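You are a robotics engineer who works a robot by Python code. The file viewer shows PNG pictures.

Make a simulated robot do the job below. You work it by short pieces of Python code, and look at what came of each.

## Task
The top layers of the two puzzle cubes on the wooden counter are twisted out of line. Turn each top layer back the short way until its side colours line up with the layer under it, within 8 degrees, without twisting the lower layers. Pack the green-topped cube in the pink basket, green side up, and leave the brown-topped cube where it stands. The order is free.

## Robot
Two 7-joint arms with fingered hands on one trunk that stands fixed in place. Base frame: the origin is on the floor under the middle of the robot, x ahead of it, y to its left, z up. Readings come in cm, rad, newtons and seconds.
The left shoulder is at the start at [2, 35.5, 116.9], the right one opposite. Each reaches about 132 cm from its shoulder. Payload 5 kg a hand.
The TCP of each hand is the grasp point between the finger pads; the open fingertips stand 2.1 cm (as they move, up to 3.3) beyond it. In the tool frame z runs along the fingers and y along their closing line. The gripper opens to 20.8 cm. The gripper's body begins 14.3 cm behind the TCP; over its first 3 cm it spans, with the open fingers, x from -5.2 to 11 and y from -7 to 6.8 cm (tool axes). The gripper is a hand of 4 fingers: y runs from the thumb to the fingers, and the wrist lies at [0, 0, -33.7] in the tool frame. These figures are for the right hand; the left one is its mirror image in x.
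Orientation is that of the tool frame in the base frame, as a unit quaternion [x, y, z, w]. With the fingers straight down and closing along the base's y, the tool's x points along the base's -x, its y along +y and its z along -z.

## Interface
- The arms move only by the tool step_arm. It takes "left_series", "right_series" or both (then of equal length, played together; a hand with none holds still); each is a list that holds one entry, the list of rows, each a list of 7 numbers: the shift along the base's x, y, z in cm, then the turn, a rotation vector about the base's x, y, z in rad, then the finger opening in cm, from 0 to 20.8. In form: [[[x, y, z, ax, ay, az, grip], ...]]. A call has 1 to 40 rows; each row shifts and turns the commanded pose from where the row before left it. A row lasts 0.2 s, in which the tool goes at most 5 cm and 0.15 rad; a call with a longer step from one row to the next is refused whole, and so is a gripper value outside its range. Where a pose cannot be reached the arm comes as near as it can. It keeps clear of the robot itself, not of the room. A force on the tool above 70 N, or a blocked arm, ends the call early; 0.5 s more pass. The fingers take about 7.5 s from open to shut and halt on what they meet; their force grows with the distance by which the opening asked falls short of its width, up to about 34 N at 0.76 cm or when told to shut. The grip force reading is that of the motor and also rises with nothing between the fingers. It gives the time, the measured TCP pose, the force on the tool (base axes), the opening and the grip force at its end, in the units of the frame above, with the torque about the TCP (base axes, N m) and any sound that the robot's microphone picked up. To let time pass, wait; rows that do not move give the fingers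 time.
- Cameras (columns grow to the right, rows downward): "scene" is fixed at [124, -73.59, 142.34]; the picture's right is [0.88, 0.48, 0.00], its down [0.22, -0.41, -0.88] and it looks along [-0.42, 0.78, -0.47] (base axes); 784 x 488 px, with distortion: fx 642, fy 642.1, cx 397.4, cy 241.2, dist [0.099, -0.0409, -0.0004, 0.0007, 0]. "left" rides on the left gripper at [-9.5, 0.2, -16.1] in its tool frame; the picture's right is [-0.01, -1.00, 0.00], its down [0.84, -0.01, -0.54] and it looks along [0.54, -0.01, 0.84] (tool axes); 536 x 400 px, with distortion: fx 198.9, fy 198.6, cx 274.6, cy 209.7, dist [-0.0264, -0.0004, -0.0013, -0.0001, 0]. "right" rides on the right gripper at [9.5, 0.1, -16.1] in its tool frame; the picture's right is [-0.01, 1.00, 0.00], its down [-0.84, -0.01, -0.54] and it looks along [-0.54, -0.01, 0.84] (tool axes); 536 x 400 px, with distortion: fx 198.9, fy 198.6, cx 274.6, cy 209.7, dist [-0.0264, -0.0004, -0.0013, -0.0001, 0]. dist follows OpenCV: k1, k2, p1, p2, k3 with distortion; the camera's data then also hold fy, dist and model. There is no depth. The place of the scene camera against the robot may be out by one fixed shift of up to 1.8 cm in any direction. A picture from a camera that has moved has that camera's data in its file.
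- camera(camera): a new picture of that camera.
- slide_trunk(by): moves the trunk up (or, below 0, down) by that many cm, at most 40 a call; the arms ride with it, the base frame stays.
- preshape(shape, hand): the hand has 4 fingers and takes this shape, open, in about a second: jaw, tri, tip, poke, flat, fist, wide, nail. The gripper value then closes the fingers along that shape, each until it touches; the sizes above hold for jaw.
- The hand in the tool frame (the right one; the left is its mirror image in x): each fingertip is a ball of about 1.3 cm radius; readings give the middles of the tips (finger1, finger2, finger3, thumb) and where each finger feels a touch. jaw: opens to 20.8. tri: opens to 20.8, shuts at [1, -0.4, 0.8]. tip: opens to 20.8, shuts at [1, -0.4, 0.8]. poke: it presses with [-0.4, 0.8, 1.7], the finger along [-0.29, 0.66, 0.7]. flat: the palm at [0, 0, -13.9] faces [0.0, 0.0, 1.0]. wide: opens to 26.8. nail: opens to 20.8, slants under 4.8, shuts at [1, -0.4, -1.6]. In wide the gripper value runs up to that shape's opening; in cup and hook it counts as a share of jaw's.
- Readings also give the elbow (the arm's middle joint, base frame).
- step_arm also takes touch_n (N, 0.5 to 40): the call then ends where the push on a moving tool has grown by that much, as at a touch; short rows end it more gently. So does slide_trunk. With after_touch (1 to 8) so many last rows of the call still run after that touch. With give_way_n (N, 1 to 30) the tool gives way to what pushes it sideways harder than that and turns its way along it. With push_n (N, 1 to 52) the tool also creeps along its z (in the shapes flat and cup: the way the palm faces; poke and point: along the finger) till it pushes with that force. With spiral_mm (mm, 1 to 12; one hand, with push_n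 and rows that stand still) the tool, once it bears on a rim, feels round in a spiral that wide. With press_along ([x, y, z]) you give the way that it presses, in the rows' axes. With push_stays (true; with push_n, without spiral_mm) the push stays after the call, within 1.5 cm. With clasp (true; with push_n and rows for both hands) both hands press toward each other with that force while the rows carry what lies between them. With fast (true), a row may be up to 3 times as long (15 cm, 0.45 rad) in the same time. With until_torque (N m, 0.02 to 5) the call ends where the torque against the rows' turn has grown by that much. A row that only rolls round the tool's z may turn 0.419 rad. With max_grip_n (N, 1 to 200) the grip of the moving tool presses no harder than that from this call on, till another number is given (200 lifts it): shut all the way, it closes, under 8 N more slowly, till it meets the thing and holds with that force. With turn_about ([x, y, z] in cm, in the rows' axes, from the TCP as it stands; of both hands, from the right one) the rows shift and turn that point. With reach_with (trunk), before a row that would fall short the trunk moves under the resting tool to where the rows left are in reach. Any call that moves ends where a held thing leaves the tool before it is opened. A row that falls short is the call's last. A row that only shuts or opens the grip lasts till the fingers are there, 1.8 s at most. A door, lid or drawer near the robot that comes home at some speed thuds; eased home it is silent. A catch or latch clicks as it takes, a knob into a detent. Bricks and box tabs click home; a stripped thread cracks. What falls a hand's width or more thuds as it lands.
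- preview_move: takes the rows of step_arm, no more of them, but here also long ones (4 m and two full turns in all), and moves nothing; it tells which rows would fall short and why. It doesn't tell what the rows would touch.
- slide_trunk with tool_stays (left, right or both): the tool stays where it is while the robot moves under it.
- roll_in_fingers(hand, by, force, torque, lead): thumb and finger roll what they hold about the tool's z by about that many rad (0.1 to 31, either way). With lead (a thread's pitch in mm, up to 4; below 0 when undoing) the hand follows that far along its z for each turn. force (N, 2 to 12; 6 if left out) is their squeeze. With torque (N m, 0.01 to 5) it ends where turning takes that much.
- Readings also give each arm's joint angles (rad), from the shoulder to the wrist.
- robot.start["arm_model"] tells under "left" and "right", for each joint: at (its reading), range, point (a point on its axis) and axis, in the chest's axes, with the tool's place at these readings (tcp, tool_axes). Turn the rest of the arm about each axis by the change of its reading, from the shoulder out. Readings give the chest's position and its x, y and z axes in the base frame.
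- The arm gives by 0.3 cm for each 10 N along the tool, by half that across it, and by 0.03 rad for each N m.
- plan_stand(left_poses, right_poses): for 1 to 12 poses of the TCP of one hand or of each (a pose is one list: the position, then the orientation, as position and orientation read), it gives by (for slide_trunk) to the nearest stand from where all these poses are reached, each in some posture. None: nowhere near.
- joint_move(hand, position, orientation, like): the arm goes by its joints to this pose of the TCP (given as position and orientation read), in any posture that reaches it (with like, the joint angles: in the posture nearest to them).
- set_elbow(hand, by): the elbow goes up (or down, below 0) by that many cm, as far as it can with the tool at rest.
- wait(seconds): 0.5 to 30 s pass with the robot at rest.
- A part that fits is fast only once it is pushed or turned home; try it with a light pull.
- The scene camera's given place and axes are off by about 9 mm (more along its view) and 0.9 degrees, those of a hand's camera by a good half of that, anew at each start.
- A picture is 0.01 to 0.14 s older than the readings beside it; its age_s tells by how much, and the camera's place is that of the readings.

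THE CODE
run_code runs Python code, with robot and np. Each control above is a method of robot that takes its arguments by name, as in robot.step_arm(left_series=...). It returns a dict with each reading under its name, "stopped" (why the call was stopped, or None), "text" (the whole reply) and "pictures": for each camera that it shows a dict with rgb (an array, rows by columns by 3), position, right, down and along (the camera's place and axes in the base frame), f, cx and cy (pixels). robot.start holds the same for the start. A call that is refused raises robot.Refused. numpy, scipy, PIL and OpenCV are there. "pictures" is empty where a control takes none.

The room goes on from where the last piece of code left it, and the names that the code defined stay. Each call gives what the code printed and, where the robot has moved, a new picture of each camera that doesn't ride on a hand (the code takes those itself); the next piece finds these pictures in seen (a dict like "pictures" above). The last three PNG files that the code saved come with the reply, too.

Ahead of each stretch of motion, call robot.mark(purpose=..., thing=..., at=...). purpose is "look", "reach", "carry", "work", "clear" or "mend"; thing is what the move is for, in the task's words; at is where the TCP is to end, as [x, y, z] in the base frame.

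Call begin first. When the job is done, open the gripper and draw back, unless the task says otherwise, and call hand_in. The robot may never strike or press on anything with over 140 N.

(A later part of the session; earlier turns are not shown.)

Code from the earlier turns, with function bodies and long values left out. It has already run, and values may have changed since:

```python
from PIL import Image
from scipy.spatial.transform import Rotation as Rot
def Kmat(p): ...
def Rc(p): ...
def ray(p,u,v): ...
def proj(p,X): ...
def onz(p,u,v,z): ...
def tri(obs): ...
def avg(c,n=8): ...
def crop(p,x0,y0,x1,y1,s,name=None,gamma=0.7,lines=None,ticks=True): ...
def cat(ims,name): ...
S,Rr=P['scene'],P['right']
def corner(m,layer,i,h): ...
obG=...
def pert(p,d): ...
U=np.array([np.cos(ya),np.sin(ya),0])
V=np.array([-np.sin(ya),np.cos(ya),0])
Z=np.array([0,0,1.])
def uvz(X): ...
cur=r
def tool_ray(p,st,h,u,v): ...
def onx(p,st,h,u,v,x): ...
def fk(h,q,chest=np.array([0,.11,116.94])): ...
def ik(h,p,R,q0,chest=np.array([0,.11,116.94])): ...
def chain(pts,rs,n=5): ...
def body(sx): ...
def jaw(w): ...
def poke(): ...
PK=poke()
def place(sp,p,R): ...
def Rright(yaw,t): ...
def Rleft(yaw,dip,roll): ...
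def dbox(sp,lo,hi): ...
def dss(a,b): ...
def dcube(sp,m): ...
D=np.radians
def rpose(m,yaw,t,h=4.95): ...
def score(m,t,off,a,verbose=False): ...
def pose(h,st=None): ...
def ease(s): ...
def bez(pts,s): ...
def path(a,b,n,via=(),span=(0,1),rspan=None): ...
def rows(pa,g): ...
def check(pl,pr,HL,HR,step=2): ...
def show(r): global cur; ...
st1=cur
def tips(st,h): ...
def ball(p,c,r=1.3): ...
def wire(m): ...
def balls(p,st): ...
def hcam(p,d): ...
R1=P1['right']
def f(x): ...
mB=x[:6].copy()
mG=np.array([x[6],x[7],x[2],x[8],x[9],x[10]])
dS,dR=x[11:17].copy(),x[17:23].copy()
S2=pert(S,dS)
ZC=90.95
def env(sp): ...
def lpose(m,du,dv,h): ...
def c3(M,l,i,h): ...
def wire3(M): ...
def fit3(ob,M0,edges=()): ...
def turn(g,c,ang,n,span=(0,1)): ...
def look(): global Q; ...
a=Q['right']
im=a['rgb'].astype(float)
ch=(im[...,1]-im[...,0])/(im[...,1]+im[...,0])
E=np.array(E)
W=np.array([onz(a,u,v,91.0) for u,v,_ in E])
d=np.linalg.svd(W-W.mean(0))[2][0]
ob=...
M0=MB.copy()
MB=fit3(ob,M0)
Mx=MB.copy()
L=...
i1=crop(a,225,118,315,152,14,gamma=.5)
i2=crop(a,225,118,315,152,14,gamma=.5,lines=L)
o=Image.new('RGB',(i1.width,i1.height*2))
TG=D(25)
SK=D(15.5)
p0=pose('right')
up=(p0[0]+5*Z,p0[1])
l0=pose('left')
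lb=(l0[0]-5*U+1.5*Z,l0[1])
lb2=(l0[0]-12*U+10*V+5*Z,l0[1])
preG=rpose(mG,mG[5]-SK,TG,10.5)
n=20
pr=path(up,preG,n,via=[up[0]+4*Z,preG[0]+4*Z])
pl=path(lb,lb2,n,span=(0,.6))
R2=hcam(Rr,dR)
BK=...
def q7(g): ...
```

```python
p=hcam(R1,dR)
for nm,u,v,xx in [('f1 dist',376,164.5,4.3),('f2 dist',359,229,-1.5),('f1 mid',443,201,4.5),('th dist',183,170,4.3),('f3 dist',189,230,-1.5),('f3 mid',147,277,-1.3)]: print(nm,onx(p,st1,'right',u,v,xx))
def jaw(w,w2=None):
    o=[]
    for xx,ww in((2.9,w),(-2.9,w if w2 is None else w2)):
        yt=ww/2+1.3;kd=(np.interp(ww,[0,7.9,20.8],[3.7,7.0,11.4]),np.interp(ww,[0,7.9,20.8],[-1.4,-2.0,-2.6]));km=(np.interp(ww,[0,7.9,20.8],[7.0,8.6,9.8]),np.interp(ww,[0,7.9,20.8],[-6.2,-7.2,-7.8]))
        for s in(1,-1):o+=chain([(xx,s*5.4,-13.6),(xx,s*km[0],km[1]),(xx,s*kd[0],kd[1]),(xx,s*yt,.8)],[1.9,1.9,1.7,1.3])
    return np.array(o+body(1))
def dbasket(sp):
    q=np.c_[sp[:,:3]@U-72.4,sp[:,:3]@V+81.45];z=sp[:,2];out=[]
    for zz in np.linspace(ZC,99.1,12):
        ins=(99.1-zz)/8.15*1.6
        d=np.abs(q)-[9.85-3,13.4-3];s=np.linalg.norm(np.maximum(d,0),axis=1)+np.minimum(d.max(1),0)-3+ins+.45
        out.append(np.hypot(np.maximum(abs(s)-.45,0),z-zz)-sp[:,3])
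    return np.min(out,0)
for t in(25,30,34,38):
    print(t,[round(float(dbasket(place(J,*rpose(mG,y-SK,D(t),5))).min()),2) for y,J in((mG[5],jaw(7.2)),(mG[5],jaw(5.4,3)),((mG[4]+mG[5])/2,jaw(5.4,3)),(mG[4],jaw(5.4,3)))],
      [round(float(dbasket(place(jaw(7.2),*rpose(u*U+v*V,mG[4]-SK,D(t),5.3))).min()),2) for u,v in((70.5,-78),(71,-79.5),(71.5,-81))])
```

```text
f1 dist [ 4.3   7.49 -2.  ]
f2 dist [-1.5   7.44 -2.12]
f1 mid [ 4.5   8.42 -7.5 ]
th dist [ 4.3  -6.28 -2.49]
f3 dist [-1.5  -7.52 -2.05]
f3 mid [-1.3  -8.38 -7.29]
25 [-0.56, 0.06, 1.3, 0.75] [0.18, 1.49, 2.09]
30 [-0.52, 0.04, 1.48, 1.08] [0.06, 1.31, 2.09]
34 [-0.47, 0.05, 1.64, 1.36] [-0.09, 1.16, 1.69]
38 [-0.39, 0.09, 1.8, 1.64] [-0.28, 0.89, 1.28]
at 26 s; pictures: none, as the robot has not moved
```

```python
def jaw(w,w2=None):
    o=[]
    for xx,ww in((2.9,w),(-2.9,w if w2 is None else w2)):
        yt=ww/2+1.3;kd=(np.interp(ww,[0,7.9,20.8],[4.0,7.4,11.4]),np.interp(ww,[0,7.9,20.8],[-1.4,-2.0,-2.6]));km=(np.interp(ww,[0,7.9,20.8],[7.0,8.4,9.8]),np.interp(ww,[0,7.9,20.8],[-6.2,-7.3,-7.8]))
        for s in(1,-1):
            k=(kd[0]-1.1,kd[1]-.45) if(xx>0 and s<0) else kd
            o+=chain([(xx,s*5.4,-13.6),(xx,s*km[0],km[1]),(xx,s*k[0],k[1]),(xx,s*yt,.8)],[1.9,1.9,1.7,1.3])
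    return np.array(o+body(1))
TG=D(32);SK=D(16.5)
pr=turn(pose('right'),MB,D(-1.6),3)
robot.mark(purpose='mend',thing='middle layer of the brown-topped cube',at=[float(v) for v in pr[-1][0]])
cur=robot.step_arm(right_series=rows(pr,4.0));print(cur['stopped'],cur['left_force'],cur['right_force'])
p0=pose('right');up=(p0[0]+6*Z,p0[1]);l0=pose('left');lb=(l0[0]-12*U+9*V+5*Z,l0[1]);n=12
pr=path(p0,up,n,span=(.35,1));pl=path(l0,lb,n,via=[l0[0]-7*U+1.5*Z])
check(pl,pr,PK,jaw(6.9),3)
robot.mark(purpose='clear',thing='brown-topped cube',at=[float(v) for v in up[0]])
cur=robot.step_arm(left_series=rows(pl,0),right_series=rows(pr,[4.0,5.6,6.3]+[6.9]*9));print(cur['stopped'],cur['right_grip_width'])
QB=hcam(avg('right',8),dR)
preG=rpose(mG,mG[5]-SK,TG,10.5);n=14;up=pose('right')
pr=path(up,preG,n,via=[up[0]+4*Z,preG[0]+4*Z])
pv=robot.preview_move(right_series=rows(pr,6.9))['text'];print(pv)
if cur['stopped'] is None and pv.startswith('every row'):
    robot.mark(purpose='reach',thing='top layer of the green-topped cube',at=[float(v) for v in preG[0]])
    show(robot.step_arm(right_series=rows(pr,6.9)))
st4=cur;P4={c:avg(c,8) for c in('scene','left','right')}
crop(P4['right'],0,0,536,400,2,'r.png',gamma=.8,ticks=False)
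crop(hcam(P4['right'],dR),215,45,335,165,8,'a.png',lines=wire(mG))
cat([crop(P4['scene'],345,175,400,235,10),crop(QB,225,95,315,195,6)],'b.png')
```

```text
None [-1.2, -0.4, 0.3] [2.0, 1.6, 5.1]
hands 2.1 arms 3.1 envL 0.3 envR -0.6 [ 2.14 -0.05 -2.17  1.91 -1.65  1.67 -1.9 ] 0.0 [ 1.85 -0.19 -1.75  1.04 -1.22  1.52  2.03] 0.0
hands 4.2 arms 3.3 envL 1.1 envR -0.6 [ 2.15 -0.07 -2.14  1.92 -1.62  1.68 -1.88] 0.0 [ 1.85 -0.19 -1.75  1.04 -1.22  1.52  2.03] 0.0
hands 8.8 arms 5.2 envL 2.6 envR -0.8 [ 2.18 -0.1  -2.09  1.98 -1.56  1.72 -1.82] 0.0 [ 1.86 -0.19 -1.74  1.03 -1.21  1.53  2.03] 0.0
hands 11.9 arms 6.7 envL 5.7 envR 0.3 [ 2.22 -0.1  -2.02  2.08 -1.48  1.76 -1.73] 0.0 [ 1.89 -0.19 -1.72  1.01 -1.19  1.56  2.01] 0.0
hands 13.4 arms 7.4 envL 7.4 envR 2.3 [ 2.25 -0.09 -1.99  2.14 -1.44  1.77 -1.69] 0.0 [ 1.91 -0.2  -1.71  0.99 -1.18  1.59  2.  ] 0.0
None 7.03
every row is in reach
right fingertips at the last pose, as now bent (base frame): [[82.7, -1.8, 101.5], [85.2, 2.4, 104.6], [93.3, -2.4, 104.6], [90.8, -6.7, 101.5]]
clock: 33.0
left_position: [50.93, 12.08, 98.42]
left_orientation: [0.779, 0.434, 0.428, -0.149]
left_force: [0.1, -0.1, 1.0]
left_torque: [0.02, 0.0, 0.01]
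left_grip_width: 0.0
left_finger_force: 0.1
left_shape: poke
left_fingertips: [[-2.87, 1.8, -5.22], [2.85, 1.77, -5.31], [2.9, -1.83, -5.26], [-0.02, 0.01, 0.95]]
left_joint angles: [2.304, -0.115, -2.019, 2.143, -1.41, 1.703, -1.698]
left_elbow: [40.7, 26.46, 149.46]
right_position: [87.64, -2.53, 103.79]
right_orientation: [-0.472, 0.837, 0.138, 0.239]
right_force: [-0.6, -0.1, -0.2]
right_torque: [0.04, 0.01, 0.04]
right_grip_width: 7.03
right_finger_force: 0.0
right_shape: jaw
right_fingertips: [[2.91, 4.67, 0.77], [-2.92, 4.68, 0.8], [-2.88, -4.72, 0.76], [2.92, -4.86, 0.75]]
right_joint angles: [1.775, 0.442, -1.578, 1.389, -1.358, 1.124, 1.496]
right_elbow: [48.6, -53.93, 126.53]
right joints allow a turn about the tool's z of: [1.571, -4.363]
chest position: [-0.0, 0.0, 116.92]
at 33 s; pictures: scene, r.png, a.png, b.png
```

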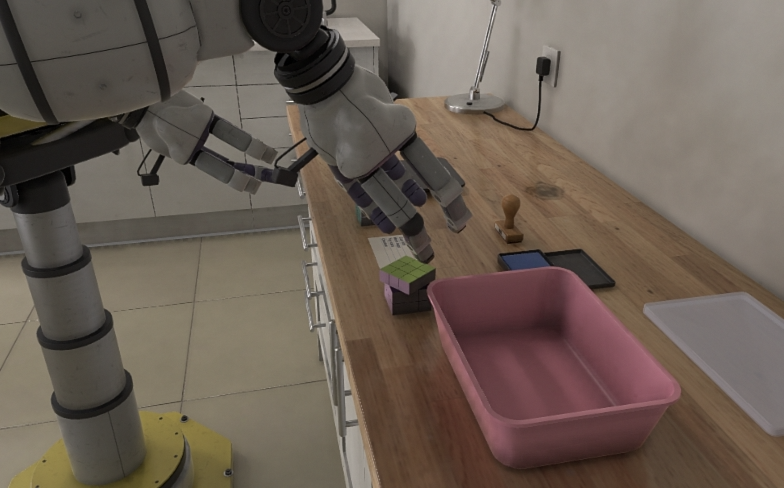

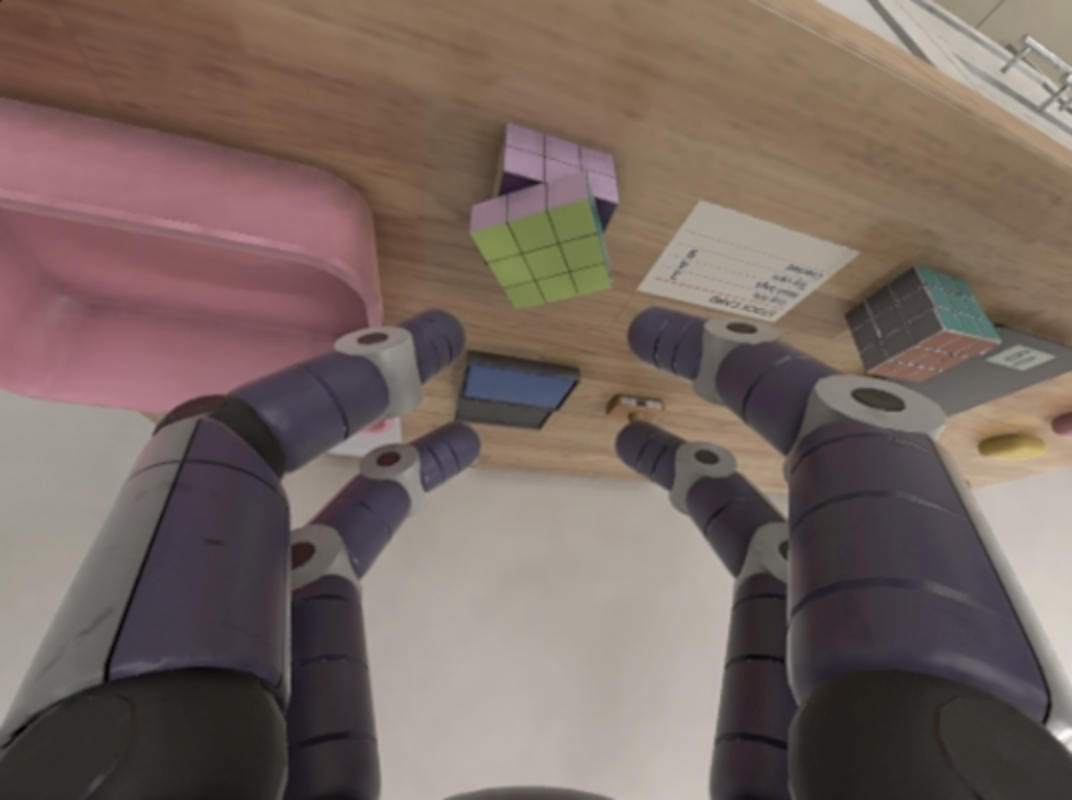

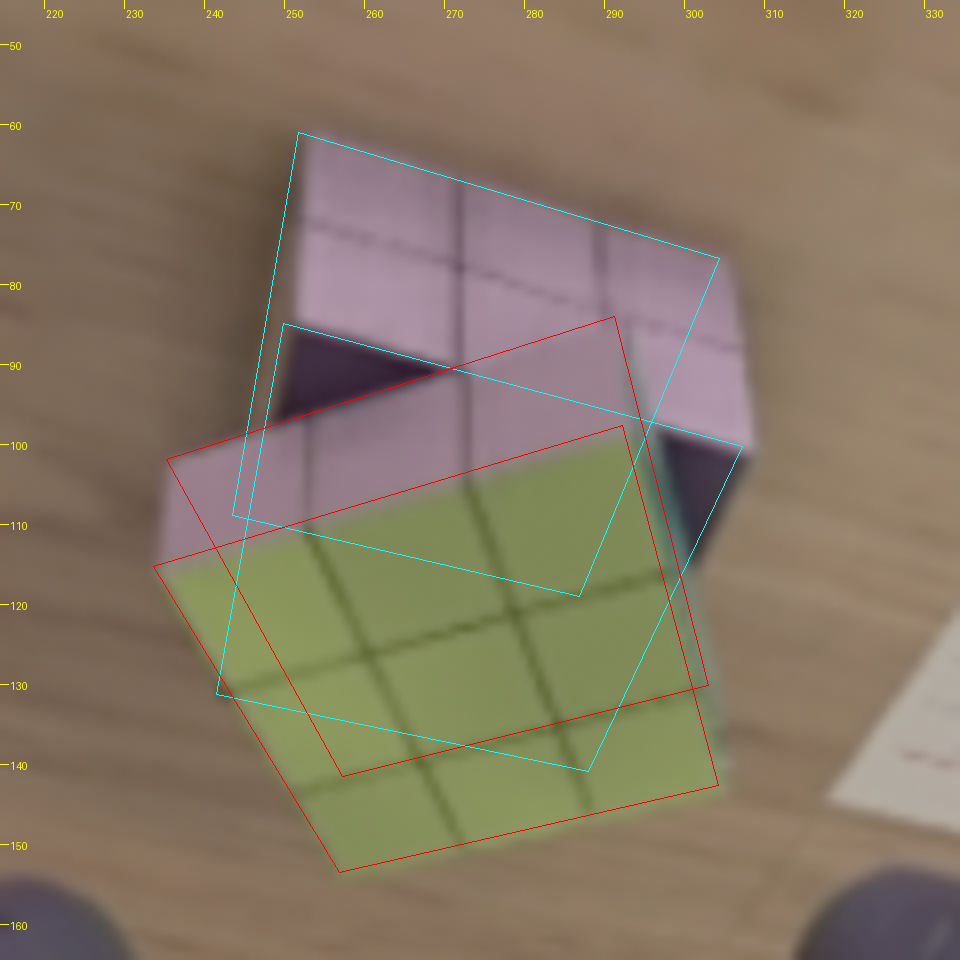

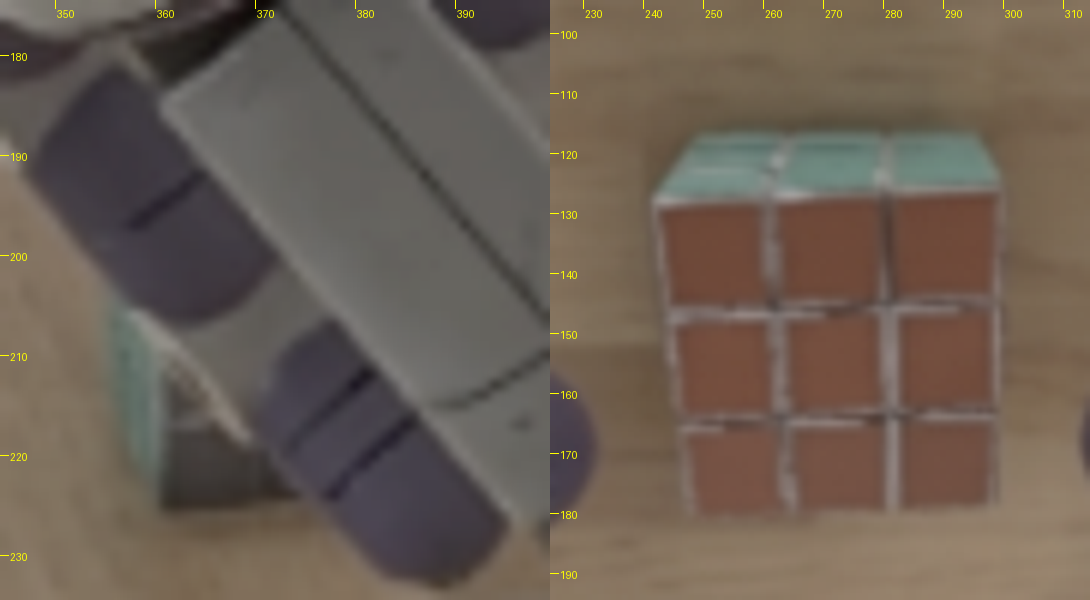

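```python
a=hcam(P4['right'],dR)
ob=[(a,0,0,0,253.5,61.4),(a,0,3,0,305.8,77),(a,1,0,2,251.4,85.5),(a,1,3,2,309.3,101),(a,2,0,3,234.5,116.6),(a,2,3,3,293.5,98.9),(a,2,2,3,305.8,143.6),(a,2,1,3,257.6,154.8),(a,2,0,2,235.8,102.3),(a,2,3,2,292.6,84.5)]
ob2=[(S2,2 if o[1]=='t' else 0,*o[2:]) for o in obG if o[0] is S]
M0=np.r_[mG[:2],91.0,5.6,mG[4],mG[4],mG[5]]
fit3(ob,M0);MG=fit3(ob+ob2,M0)
PIN=np.array([2.91,-.08,.78])
gR=rpose(MG,MG[6]-SK,TG,5.1)
print(dbasket(place(jaw(7.0),*gR)).min())
def rr(z,ins=0):
    o=[]
    for k,(su,sv) in enumerate(((1,1),(-1,1),(-1,-1),(1,-1))):
        for t in np.linspace(k*np.pi/2,(k+1)*np.pi/2,8):o.append((72.4+su*6.85+(3-ins)*np.cos(t))*U+(-81.45+sv*10.4+(3-ins)*np.sin(t))*V+z*Z)
    return o+o[:1]
crop(a,0,30,330,230,4,'a.png',lines=[(rr(99.1),'yellow')]+wire3(MG))
crop(pert(P4['scene'],dS),360,190,700,480,3,'b.png',lines=[(rr(99.1),'yellow'),(rr(91,1.6),'cyan')]+balls(S2,cur))
```

```text
[86.82 -3.93 91.02  5.61] [41.24 41.2  75.85] cost 2.9
[86.85 -3.9  90.94  5.61] [41.28 41.14 75.81] cost 12.6
0.44177316901687225
at 33 s; pictures: a.png, b.png
```

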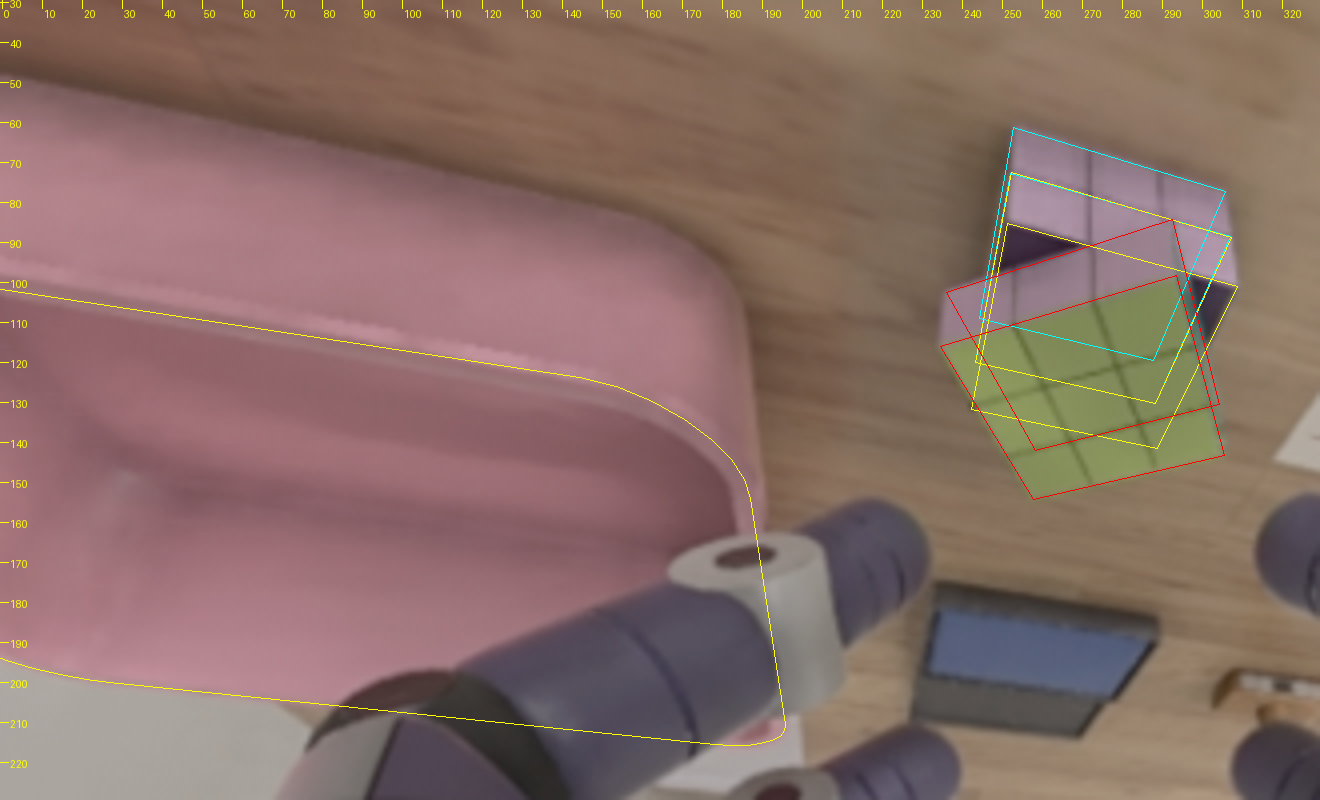

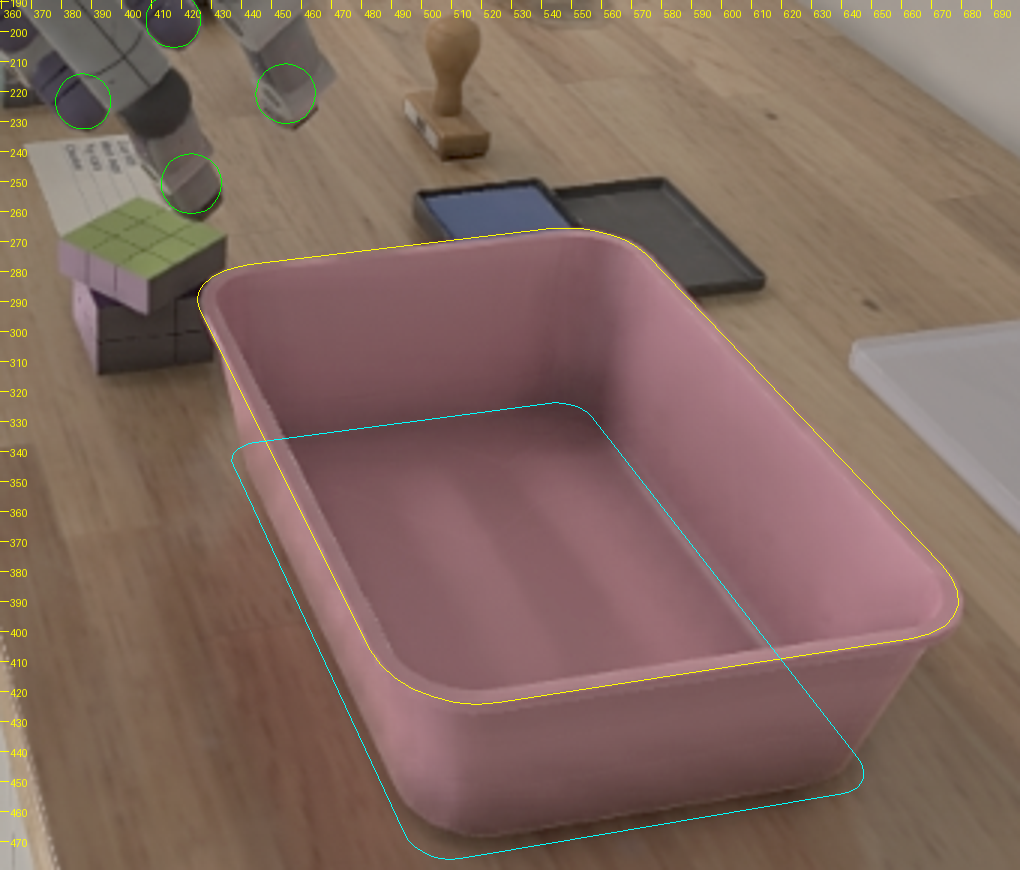

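```python
k=onx(a,st4,'right',187,169,4.3);print(k)
cyl=np.array([[2.9+dx,k[1]+1.4*np.cos(t),k[2]+1.4*np.sin(t),0] for dx in np.linspace(-1.45,1.45,7) for t in np.linspace(0,6.28,24)])
cl=[round(float(dbasket(place(cyl,gR[0]+dz*Z-.3*V,gR[1])).min()),2) for dz in(0,1,2,3)];print(cl)
if min(cl)>.1:
    n=10;pr=path(pose('right'),gR,n,via=[gR[0]+3*Z+.1*V])
    robot.mark(purpose='reach',thing='top layer of the green-topped cube',at=[float(v) for v in gR[0]])
    show(robot.step_arm(right_series=rows(pr,6.6),touch_n=2.5))
def look(M=None):
    global Q
    Q={c:avg(c,8) for c in('scene','right')};Q['right']=hcam(Q['right'],dR);Q['scene']=pert(Q['scene'],dS)
    crop(Q['right'],215,90,335,210,8,'a.png',gamma=.7,lines=wire3(M) if M is not None else None)
    crop(Q['scene'],365,230,455,325,10,'b.png',gamma=.6)
look(MG)
```

```text
[ 4.3  -6.05 -2.51]
[0.6, 0.82, 1.24, 1.79]
clock: 36.0
left_position: [50.93, 12.09, 98.4]
left_orientation: [0.779, 0.432, 0.43, -0.149]
left_force: [0.0, -0.6, -0.5]
left_torque: [0.0, -0.05, -0.02]
left_grip_width: 0.0
left_finger_force: 0.1
left_shape: poke
left_fingertips: [[-2.87, 1.8, -5.22], [2.85, 1.77, -5.31], [2.9, -1.83, -5.26], [-0.02, 0.01, 0.95]]
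left_joint angles: [2.306, -0.115, -2.018, 2.143, -1.41, 1.703, -1.698]
left_elbow: [40.7, 26.46, 149.46]
right_position: [87.92, -1.91, 98.19]
right_orientation: [-0.476, 0.835, 0.134, 0.242]
right_force: [0.6, 0.2, -0.7]
right_torque: [0.04, -0.03, -0.03]
right_grip_width: 6.48
right_finger_force: 0.0
right_shape: jaw
right_fingertips: [[2.87, 4.57, 0.89], [-2.88, 4.56, 0.76], [-2.97, -4.64, 1.0], [2.78, -4.63, 0.8]]
right_joint angles: [1.733, 0.443, -1.621, 1.415, -1.398, 1.052, 1.497]
right_elbow: [49.02, -53.98, 124.09]
right joints allow a turn about the tool's z of: [1.571, -4.363]
chest position: [0.08, -0.05, 116.87]
at 36 s; pictures: scene, a.png, b.png
```

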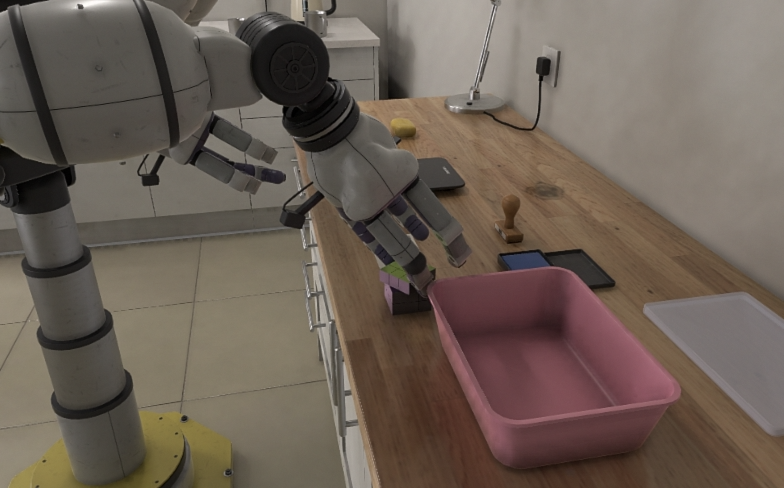

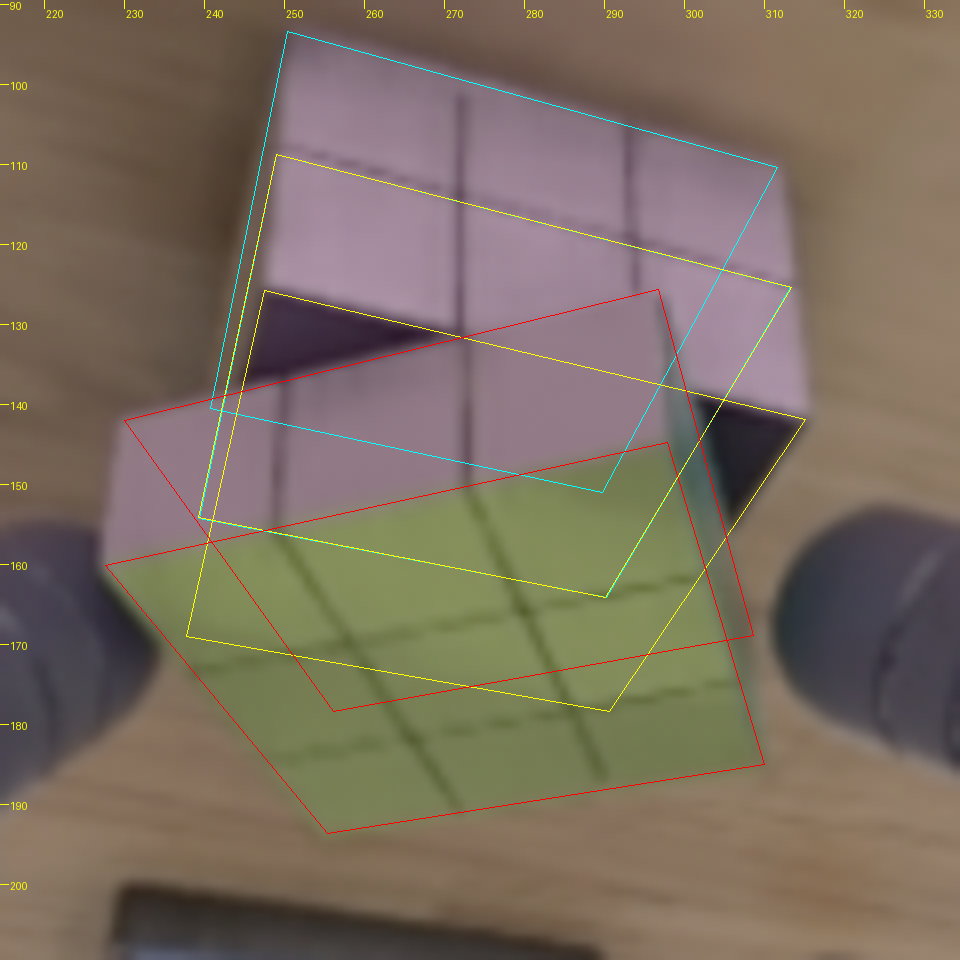

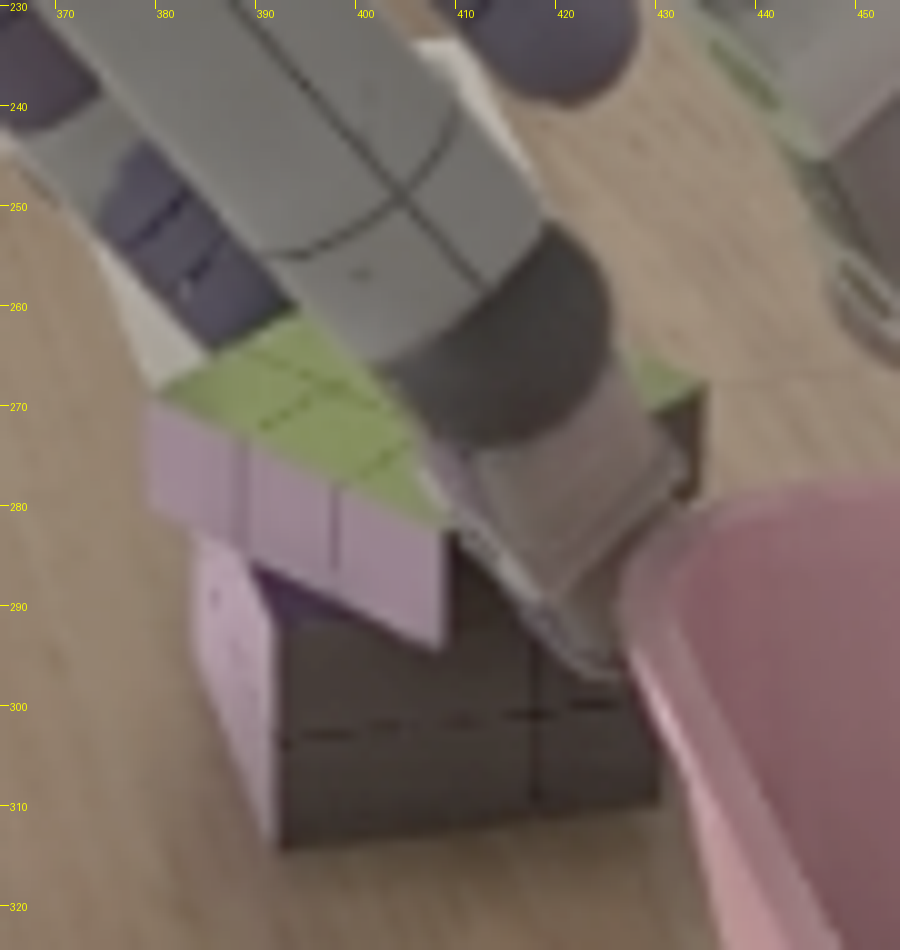

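```python
show(robot.step_arm(right_series=rows([gR]*3,[5.8,5.0,4.2]),max_grip_n=9))
print(tips(cur,'right'));look(MG)
```

```text
Traceback (most recent call last):
  File "code32", line 2, in <module>
    show(robot.step_arm(right_series=rows([gR]*3,[5.8,5.0,4.2]),max_grip_n=9))
                                     ~~~~^^^^^^^^^^^^^^^^^^^^^^
  File "code11", line 21, in rows
    g=np.broadcast_to(g,(len(pa)-1,))
ValueError: operands could not be broadcast together with remapped shapes [original->remapped]: (3,)  and requested shape (2,)
at 36 s; pictures: none, as the robot has not moved
```

```python
show(robot.step_arm(right_series=rows([gR]*4,[5.8,5.0,4.2]),max_grip_n=9))
print(tips(cur,'right'));look(MG)
```

```text
clock: 37.5
left_position: [50.93, 12.1, 98.41]
left_orientation: [0.779, 0.432, 0.43, -0.149]
left_force: [0.9, -0.1, 0.3]
left_mean force: [-0.07, 0.16, -0.16]
left_torque: [0.02, 0.0, 0.0]
left_grip_width: 0.0
left_finger_force: 0.0
left_shape: poke
left_fingertips: [[-2.87, 1.8, -5.22], [2.85, 1.77, -5.31], [2.9, -1.83, -5.26], [-0.02, 0.01, 0.95]]
left_joint angles: [2.306, -0.115, -2.018, 2.143, -1.41, 1.703, -1.698]
left_elbow: [40.7, 26.46, 149.46]
right_position: [87.91, -1.9, 98.21]
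right_orientation: [-0.476, 0.835, 0.134, 0.242]
right_force: [0.0, -0.4, -0.4]
right_mean force: [-0.08, -0.01, -0.01]
right_torque: [0.03, 0.06, -0.01]
right_grip_width: 5.03
right_finger_force: 8.9
right_shape: jaw
right_fingertips: [[2.89, 4.03, 0.88], [-2.95, 2.68, 0.47], [-2.89, -2.65, 0.47], [2.9, -3.94, 0.82]]
right_touch: [[2.68, 2.99, 0.95], -, -, [3.17, -2.97, 0.76]]
right_joint angles: [1.733, 0.443, -1.62, 1.415, -1.398, 1.052, 1.497]
right_elbow: [49.02, -53.98, 124.09]
right joints allow a turn about the tool's z of: [1.571, -4.363]
chest position: [0.07, -0.04, 116.87]
[[83.45 -1.55 95.9 ]
 [87.    1.84 99.36]
 [91.56 -0.93 99.37]
 [90.28 -5.66 96.  ]]
at 37 s; pictures: scene, a.png, b.png
```

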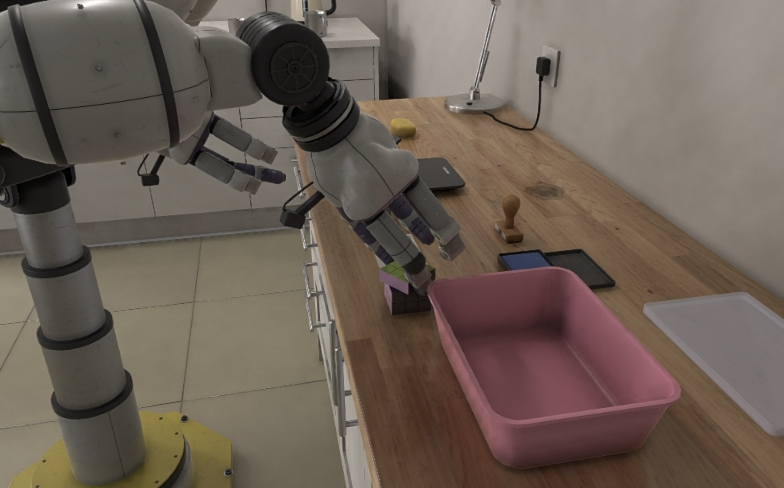

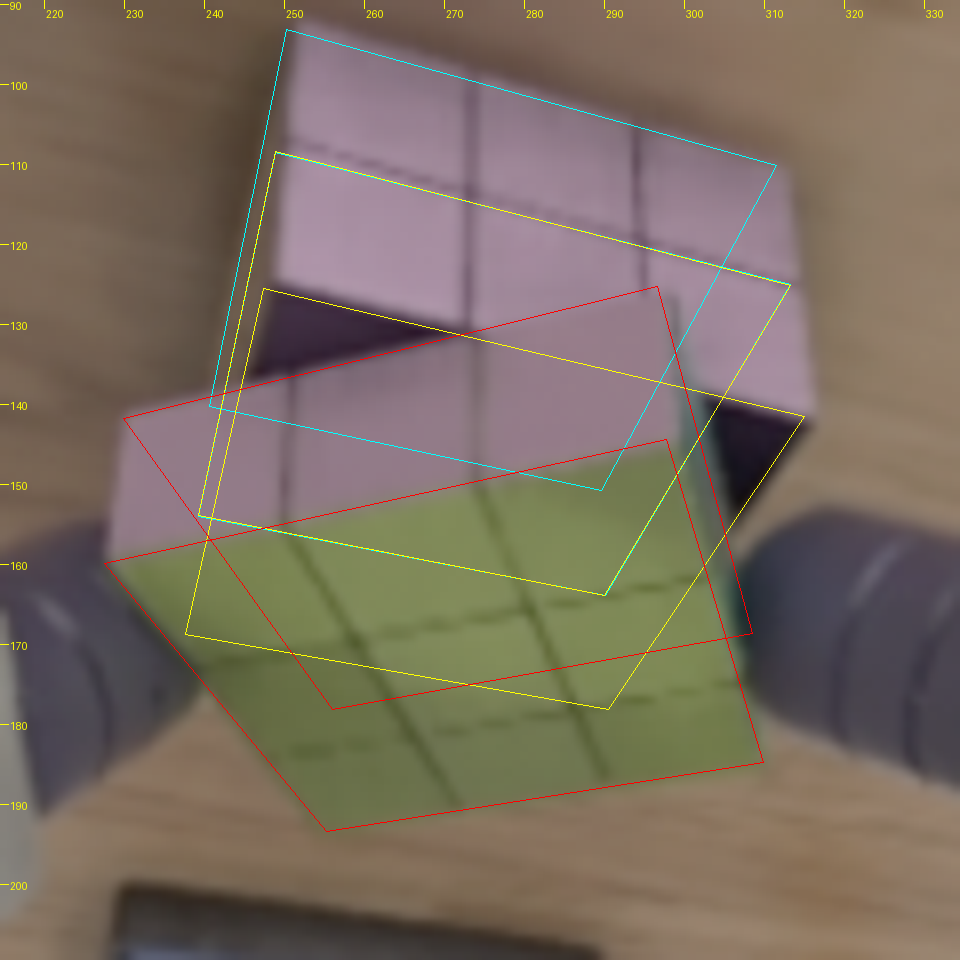

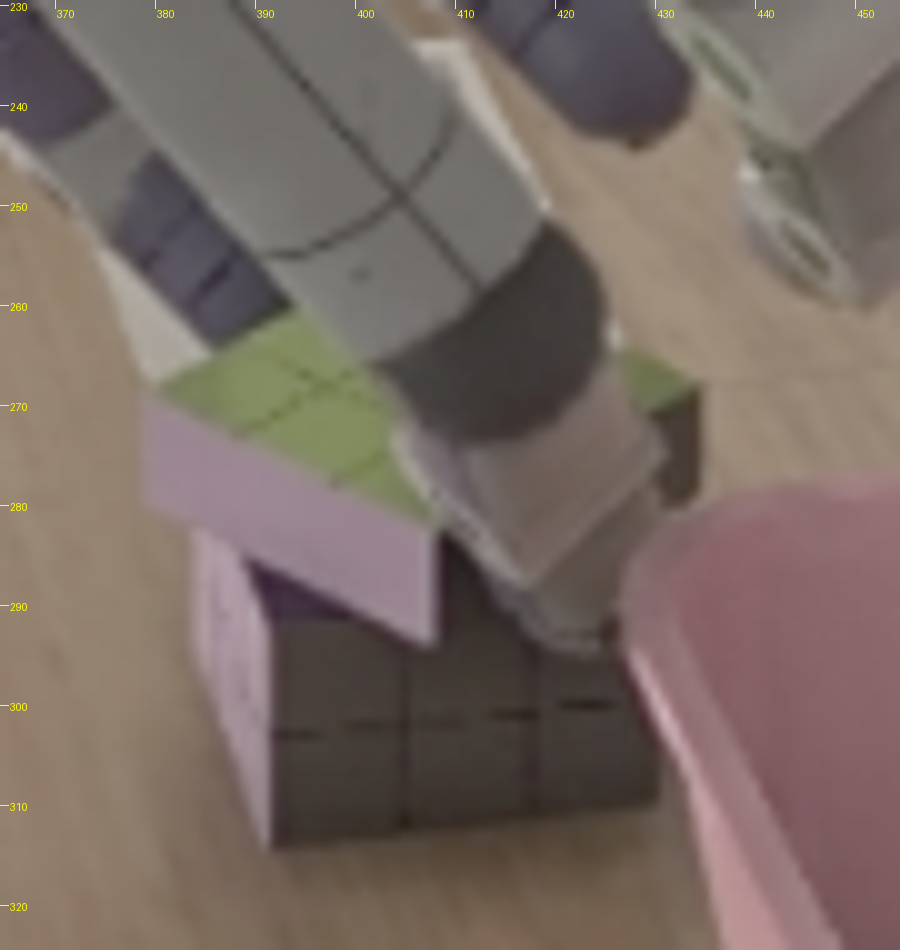

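```python
MG[:2]=[86.78,-3.86];n=9
pr=turn(pose('right'),MG,D(-12),n,span=(.15,1));pr=[(p-Z*.18*ease(i/2),R) for i,(p,R) in enumerate(pr)]
robot.mark(purpose='work',thing='top layer of the green-topped cube',at=[float(v) for v in pr[-1][0]])
show(robot.step_arm(right_series=rows(pr,4.2)))
Mx=MG.copy();Mx[6]-=D(13);look(Mx)
```

```text
clock: 39.6
left_position: [50.9, 12.12, 98.41]
left_orientation: [0.778, 0.434, 0.429, -0.15]
left_force: [-0.1, 0.4, -0.1]
left_torque: [-0.02, 0.05, 0.0]
left_grip_width: 0.0
left_finger_force: 0.1
left_shape: poke
left_fingertips: [[-2.87, 1.8, -5.22], [2.85, 1.77, -5.31], [2.9, -1.83, -5.26], [-0.02, 0.01, 0.95]]
left_joint angles: [2.304, -0.115, -2.018, 2.143, -1.41, 1.703, -1.698]
left_elbow: [40.7, 26.46, 149.46]
right_position: [88.36, -2.46, 98.16]
right_orientation: [-0.386, 0.88, 0.109, 0.254]
right_force: [0.7, -0.2, 4.5]
right_torque: [-0.1, 0.03, -0.02]
right_grip_width: 5.01
right_finger_force: 9.1
right_shape: jaw
right_fingertips: [[2.89, 4.03, 0.88], [-2.95, 2.68, 0.47], [-2.91, -2.57, 0.52], [2.9, -3.94, 0.82]]
right_touch: [[2.7, 3.03, 1.1], -, -, [3.15, -2.85, 0.7]]
right_joint angles: [1.775, 0.44, -1.677, 1.48, -1.517, 1.023, 1.812]
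right_elbow: [49.13, -53.98, 125.91]
right joints allow a turn about the tool's z of: [1.222, -4.712]
chest position: [0.05, -0.03, 116.87]
at 40 s; pictures: scene, a.png, b.png
```

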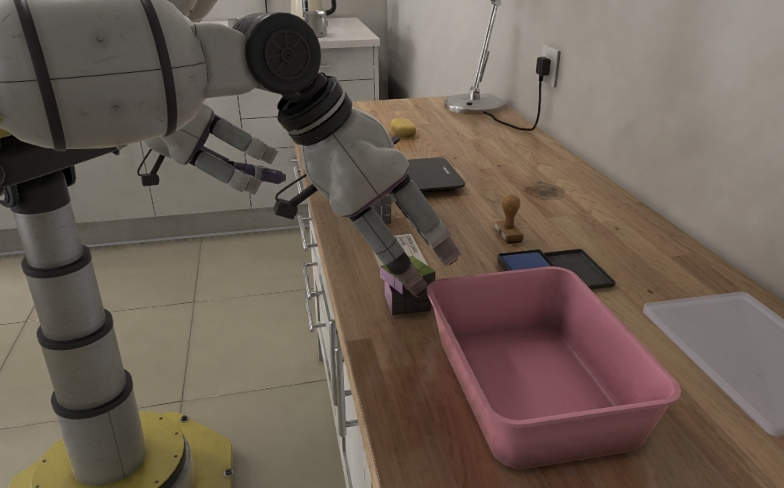

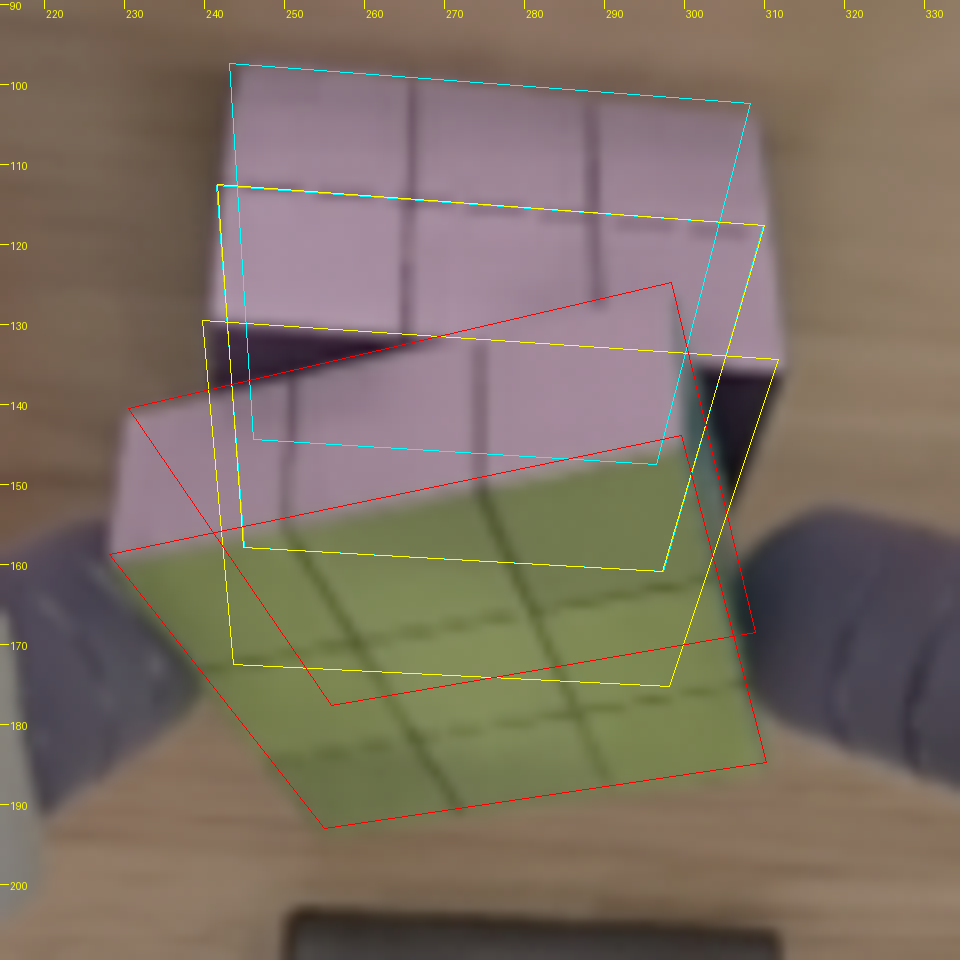

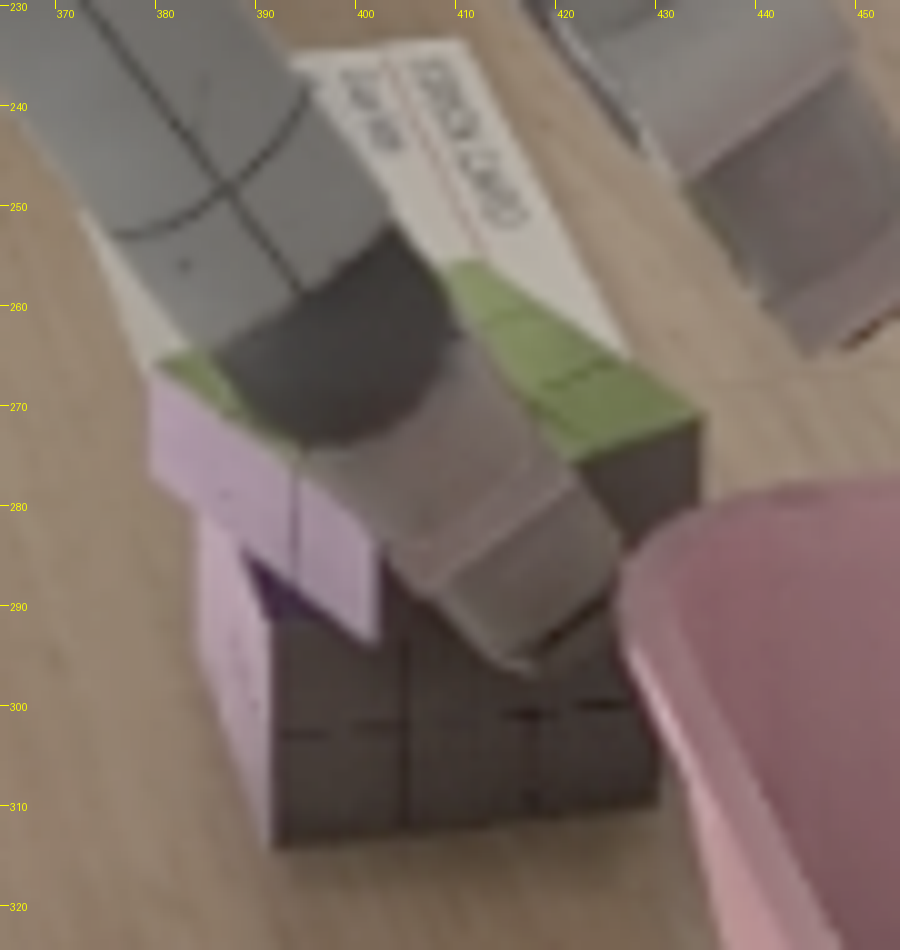

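```python
a=Q['right']
def px(X,Y,x0=215,y0=90,s=8): return x0+X/s-.5,y0+Y/s-.5
ob=[(a,0,0,0,*px(238,63)),(a,0,3,0,*px(757,110)),(a,1,0,2,*px(210,323)),(a,1,3,2,*px(787,372)),(a,2,0,3,*px(108,563)),(a,2,3,3,*px(684,444)),(a,2,2,3,*px(772,770)),(a,2,1,3,*px(325,836)),(a,2,0,2,*px(127,415))]
MG=fit3(ob,Mx);ang=(MG[4]+MG[5])/2-MG[6];print(np.degrees(ang))
assert -25<np.degrees(ang)<-20
pr=turn(pose('right'),MG,ang,13)
robot.mark(purpose='work',thing='top layer of the green-topped cube',at=[float(v) for v in pr[-1][0]])
show(robot.step_arm(right_series=rows(pr,4.2)))
look()
```

```text
[86.78 -3.83 91.    5.63] [40.23 39.82 62.94] cost 1.3
-22.91619016806132
clock: 42.4
left_position: [50.91, 12.11, 98.41]
left_orientation: [0.778, 0.434, 0.429, -0.15]
left_force: [-0.4, -0.1, 1.7]
left_torque: [0.02, -0.01, -0.02]
left_grip_width: 0.0
left_finger_force: 0.0
left_shape: poke
left_fingertips: [[-2.87, 1.8, -5.22], [2.85, 1.77, -5.31], [2.9, -1.83, -5.26], [-0.02, 0.01, 0.95]]
left_joint angles: [2.306, -0.113, -2.018, 2.143, -1.41, 1.703, -1.7]
left_elbow: [40.7, 26.46, 149.46]
right_position: [88.62, -3.02, 98.22]
right_orientation: [-0.204, 0.939, 0.058, 0.272]
right_force: [0.6, 0.4, 4.5]
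right_torque: [-0.06, 0.03, 0.0]
right_grip_width: 5.01
right_finger_force: 8.9
right_shape: jaw
right_fingertips: [[2.89, 4.03, 0.88], [-2.95, 2.68, 0.47], [-2.91, -2.57, 0.52], [2.9, -3.94, 0.82]]
right_touch: [[2.68, 2.96, 0.92], -, -, [3.16, -2.86, 0.67]]
right_joint angles: [1.855, 0.386, -1.773, 1.55, -1.709, 1.072, 2.388]
right_elbow: [49.2, -51.45, 129.75]
right joints allow a turn about the tool's z of: [0.524, -5.411]
chest position: [0.06, -0.04, 116.85]
at 42 s; pictures: scene, a.png, b.png
```

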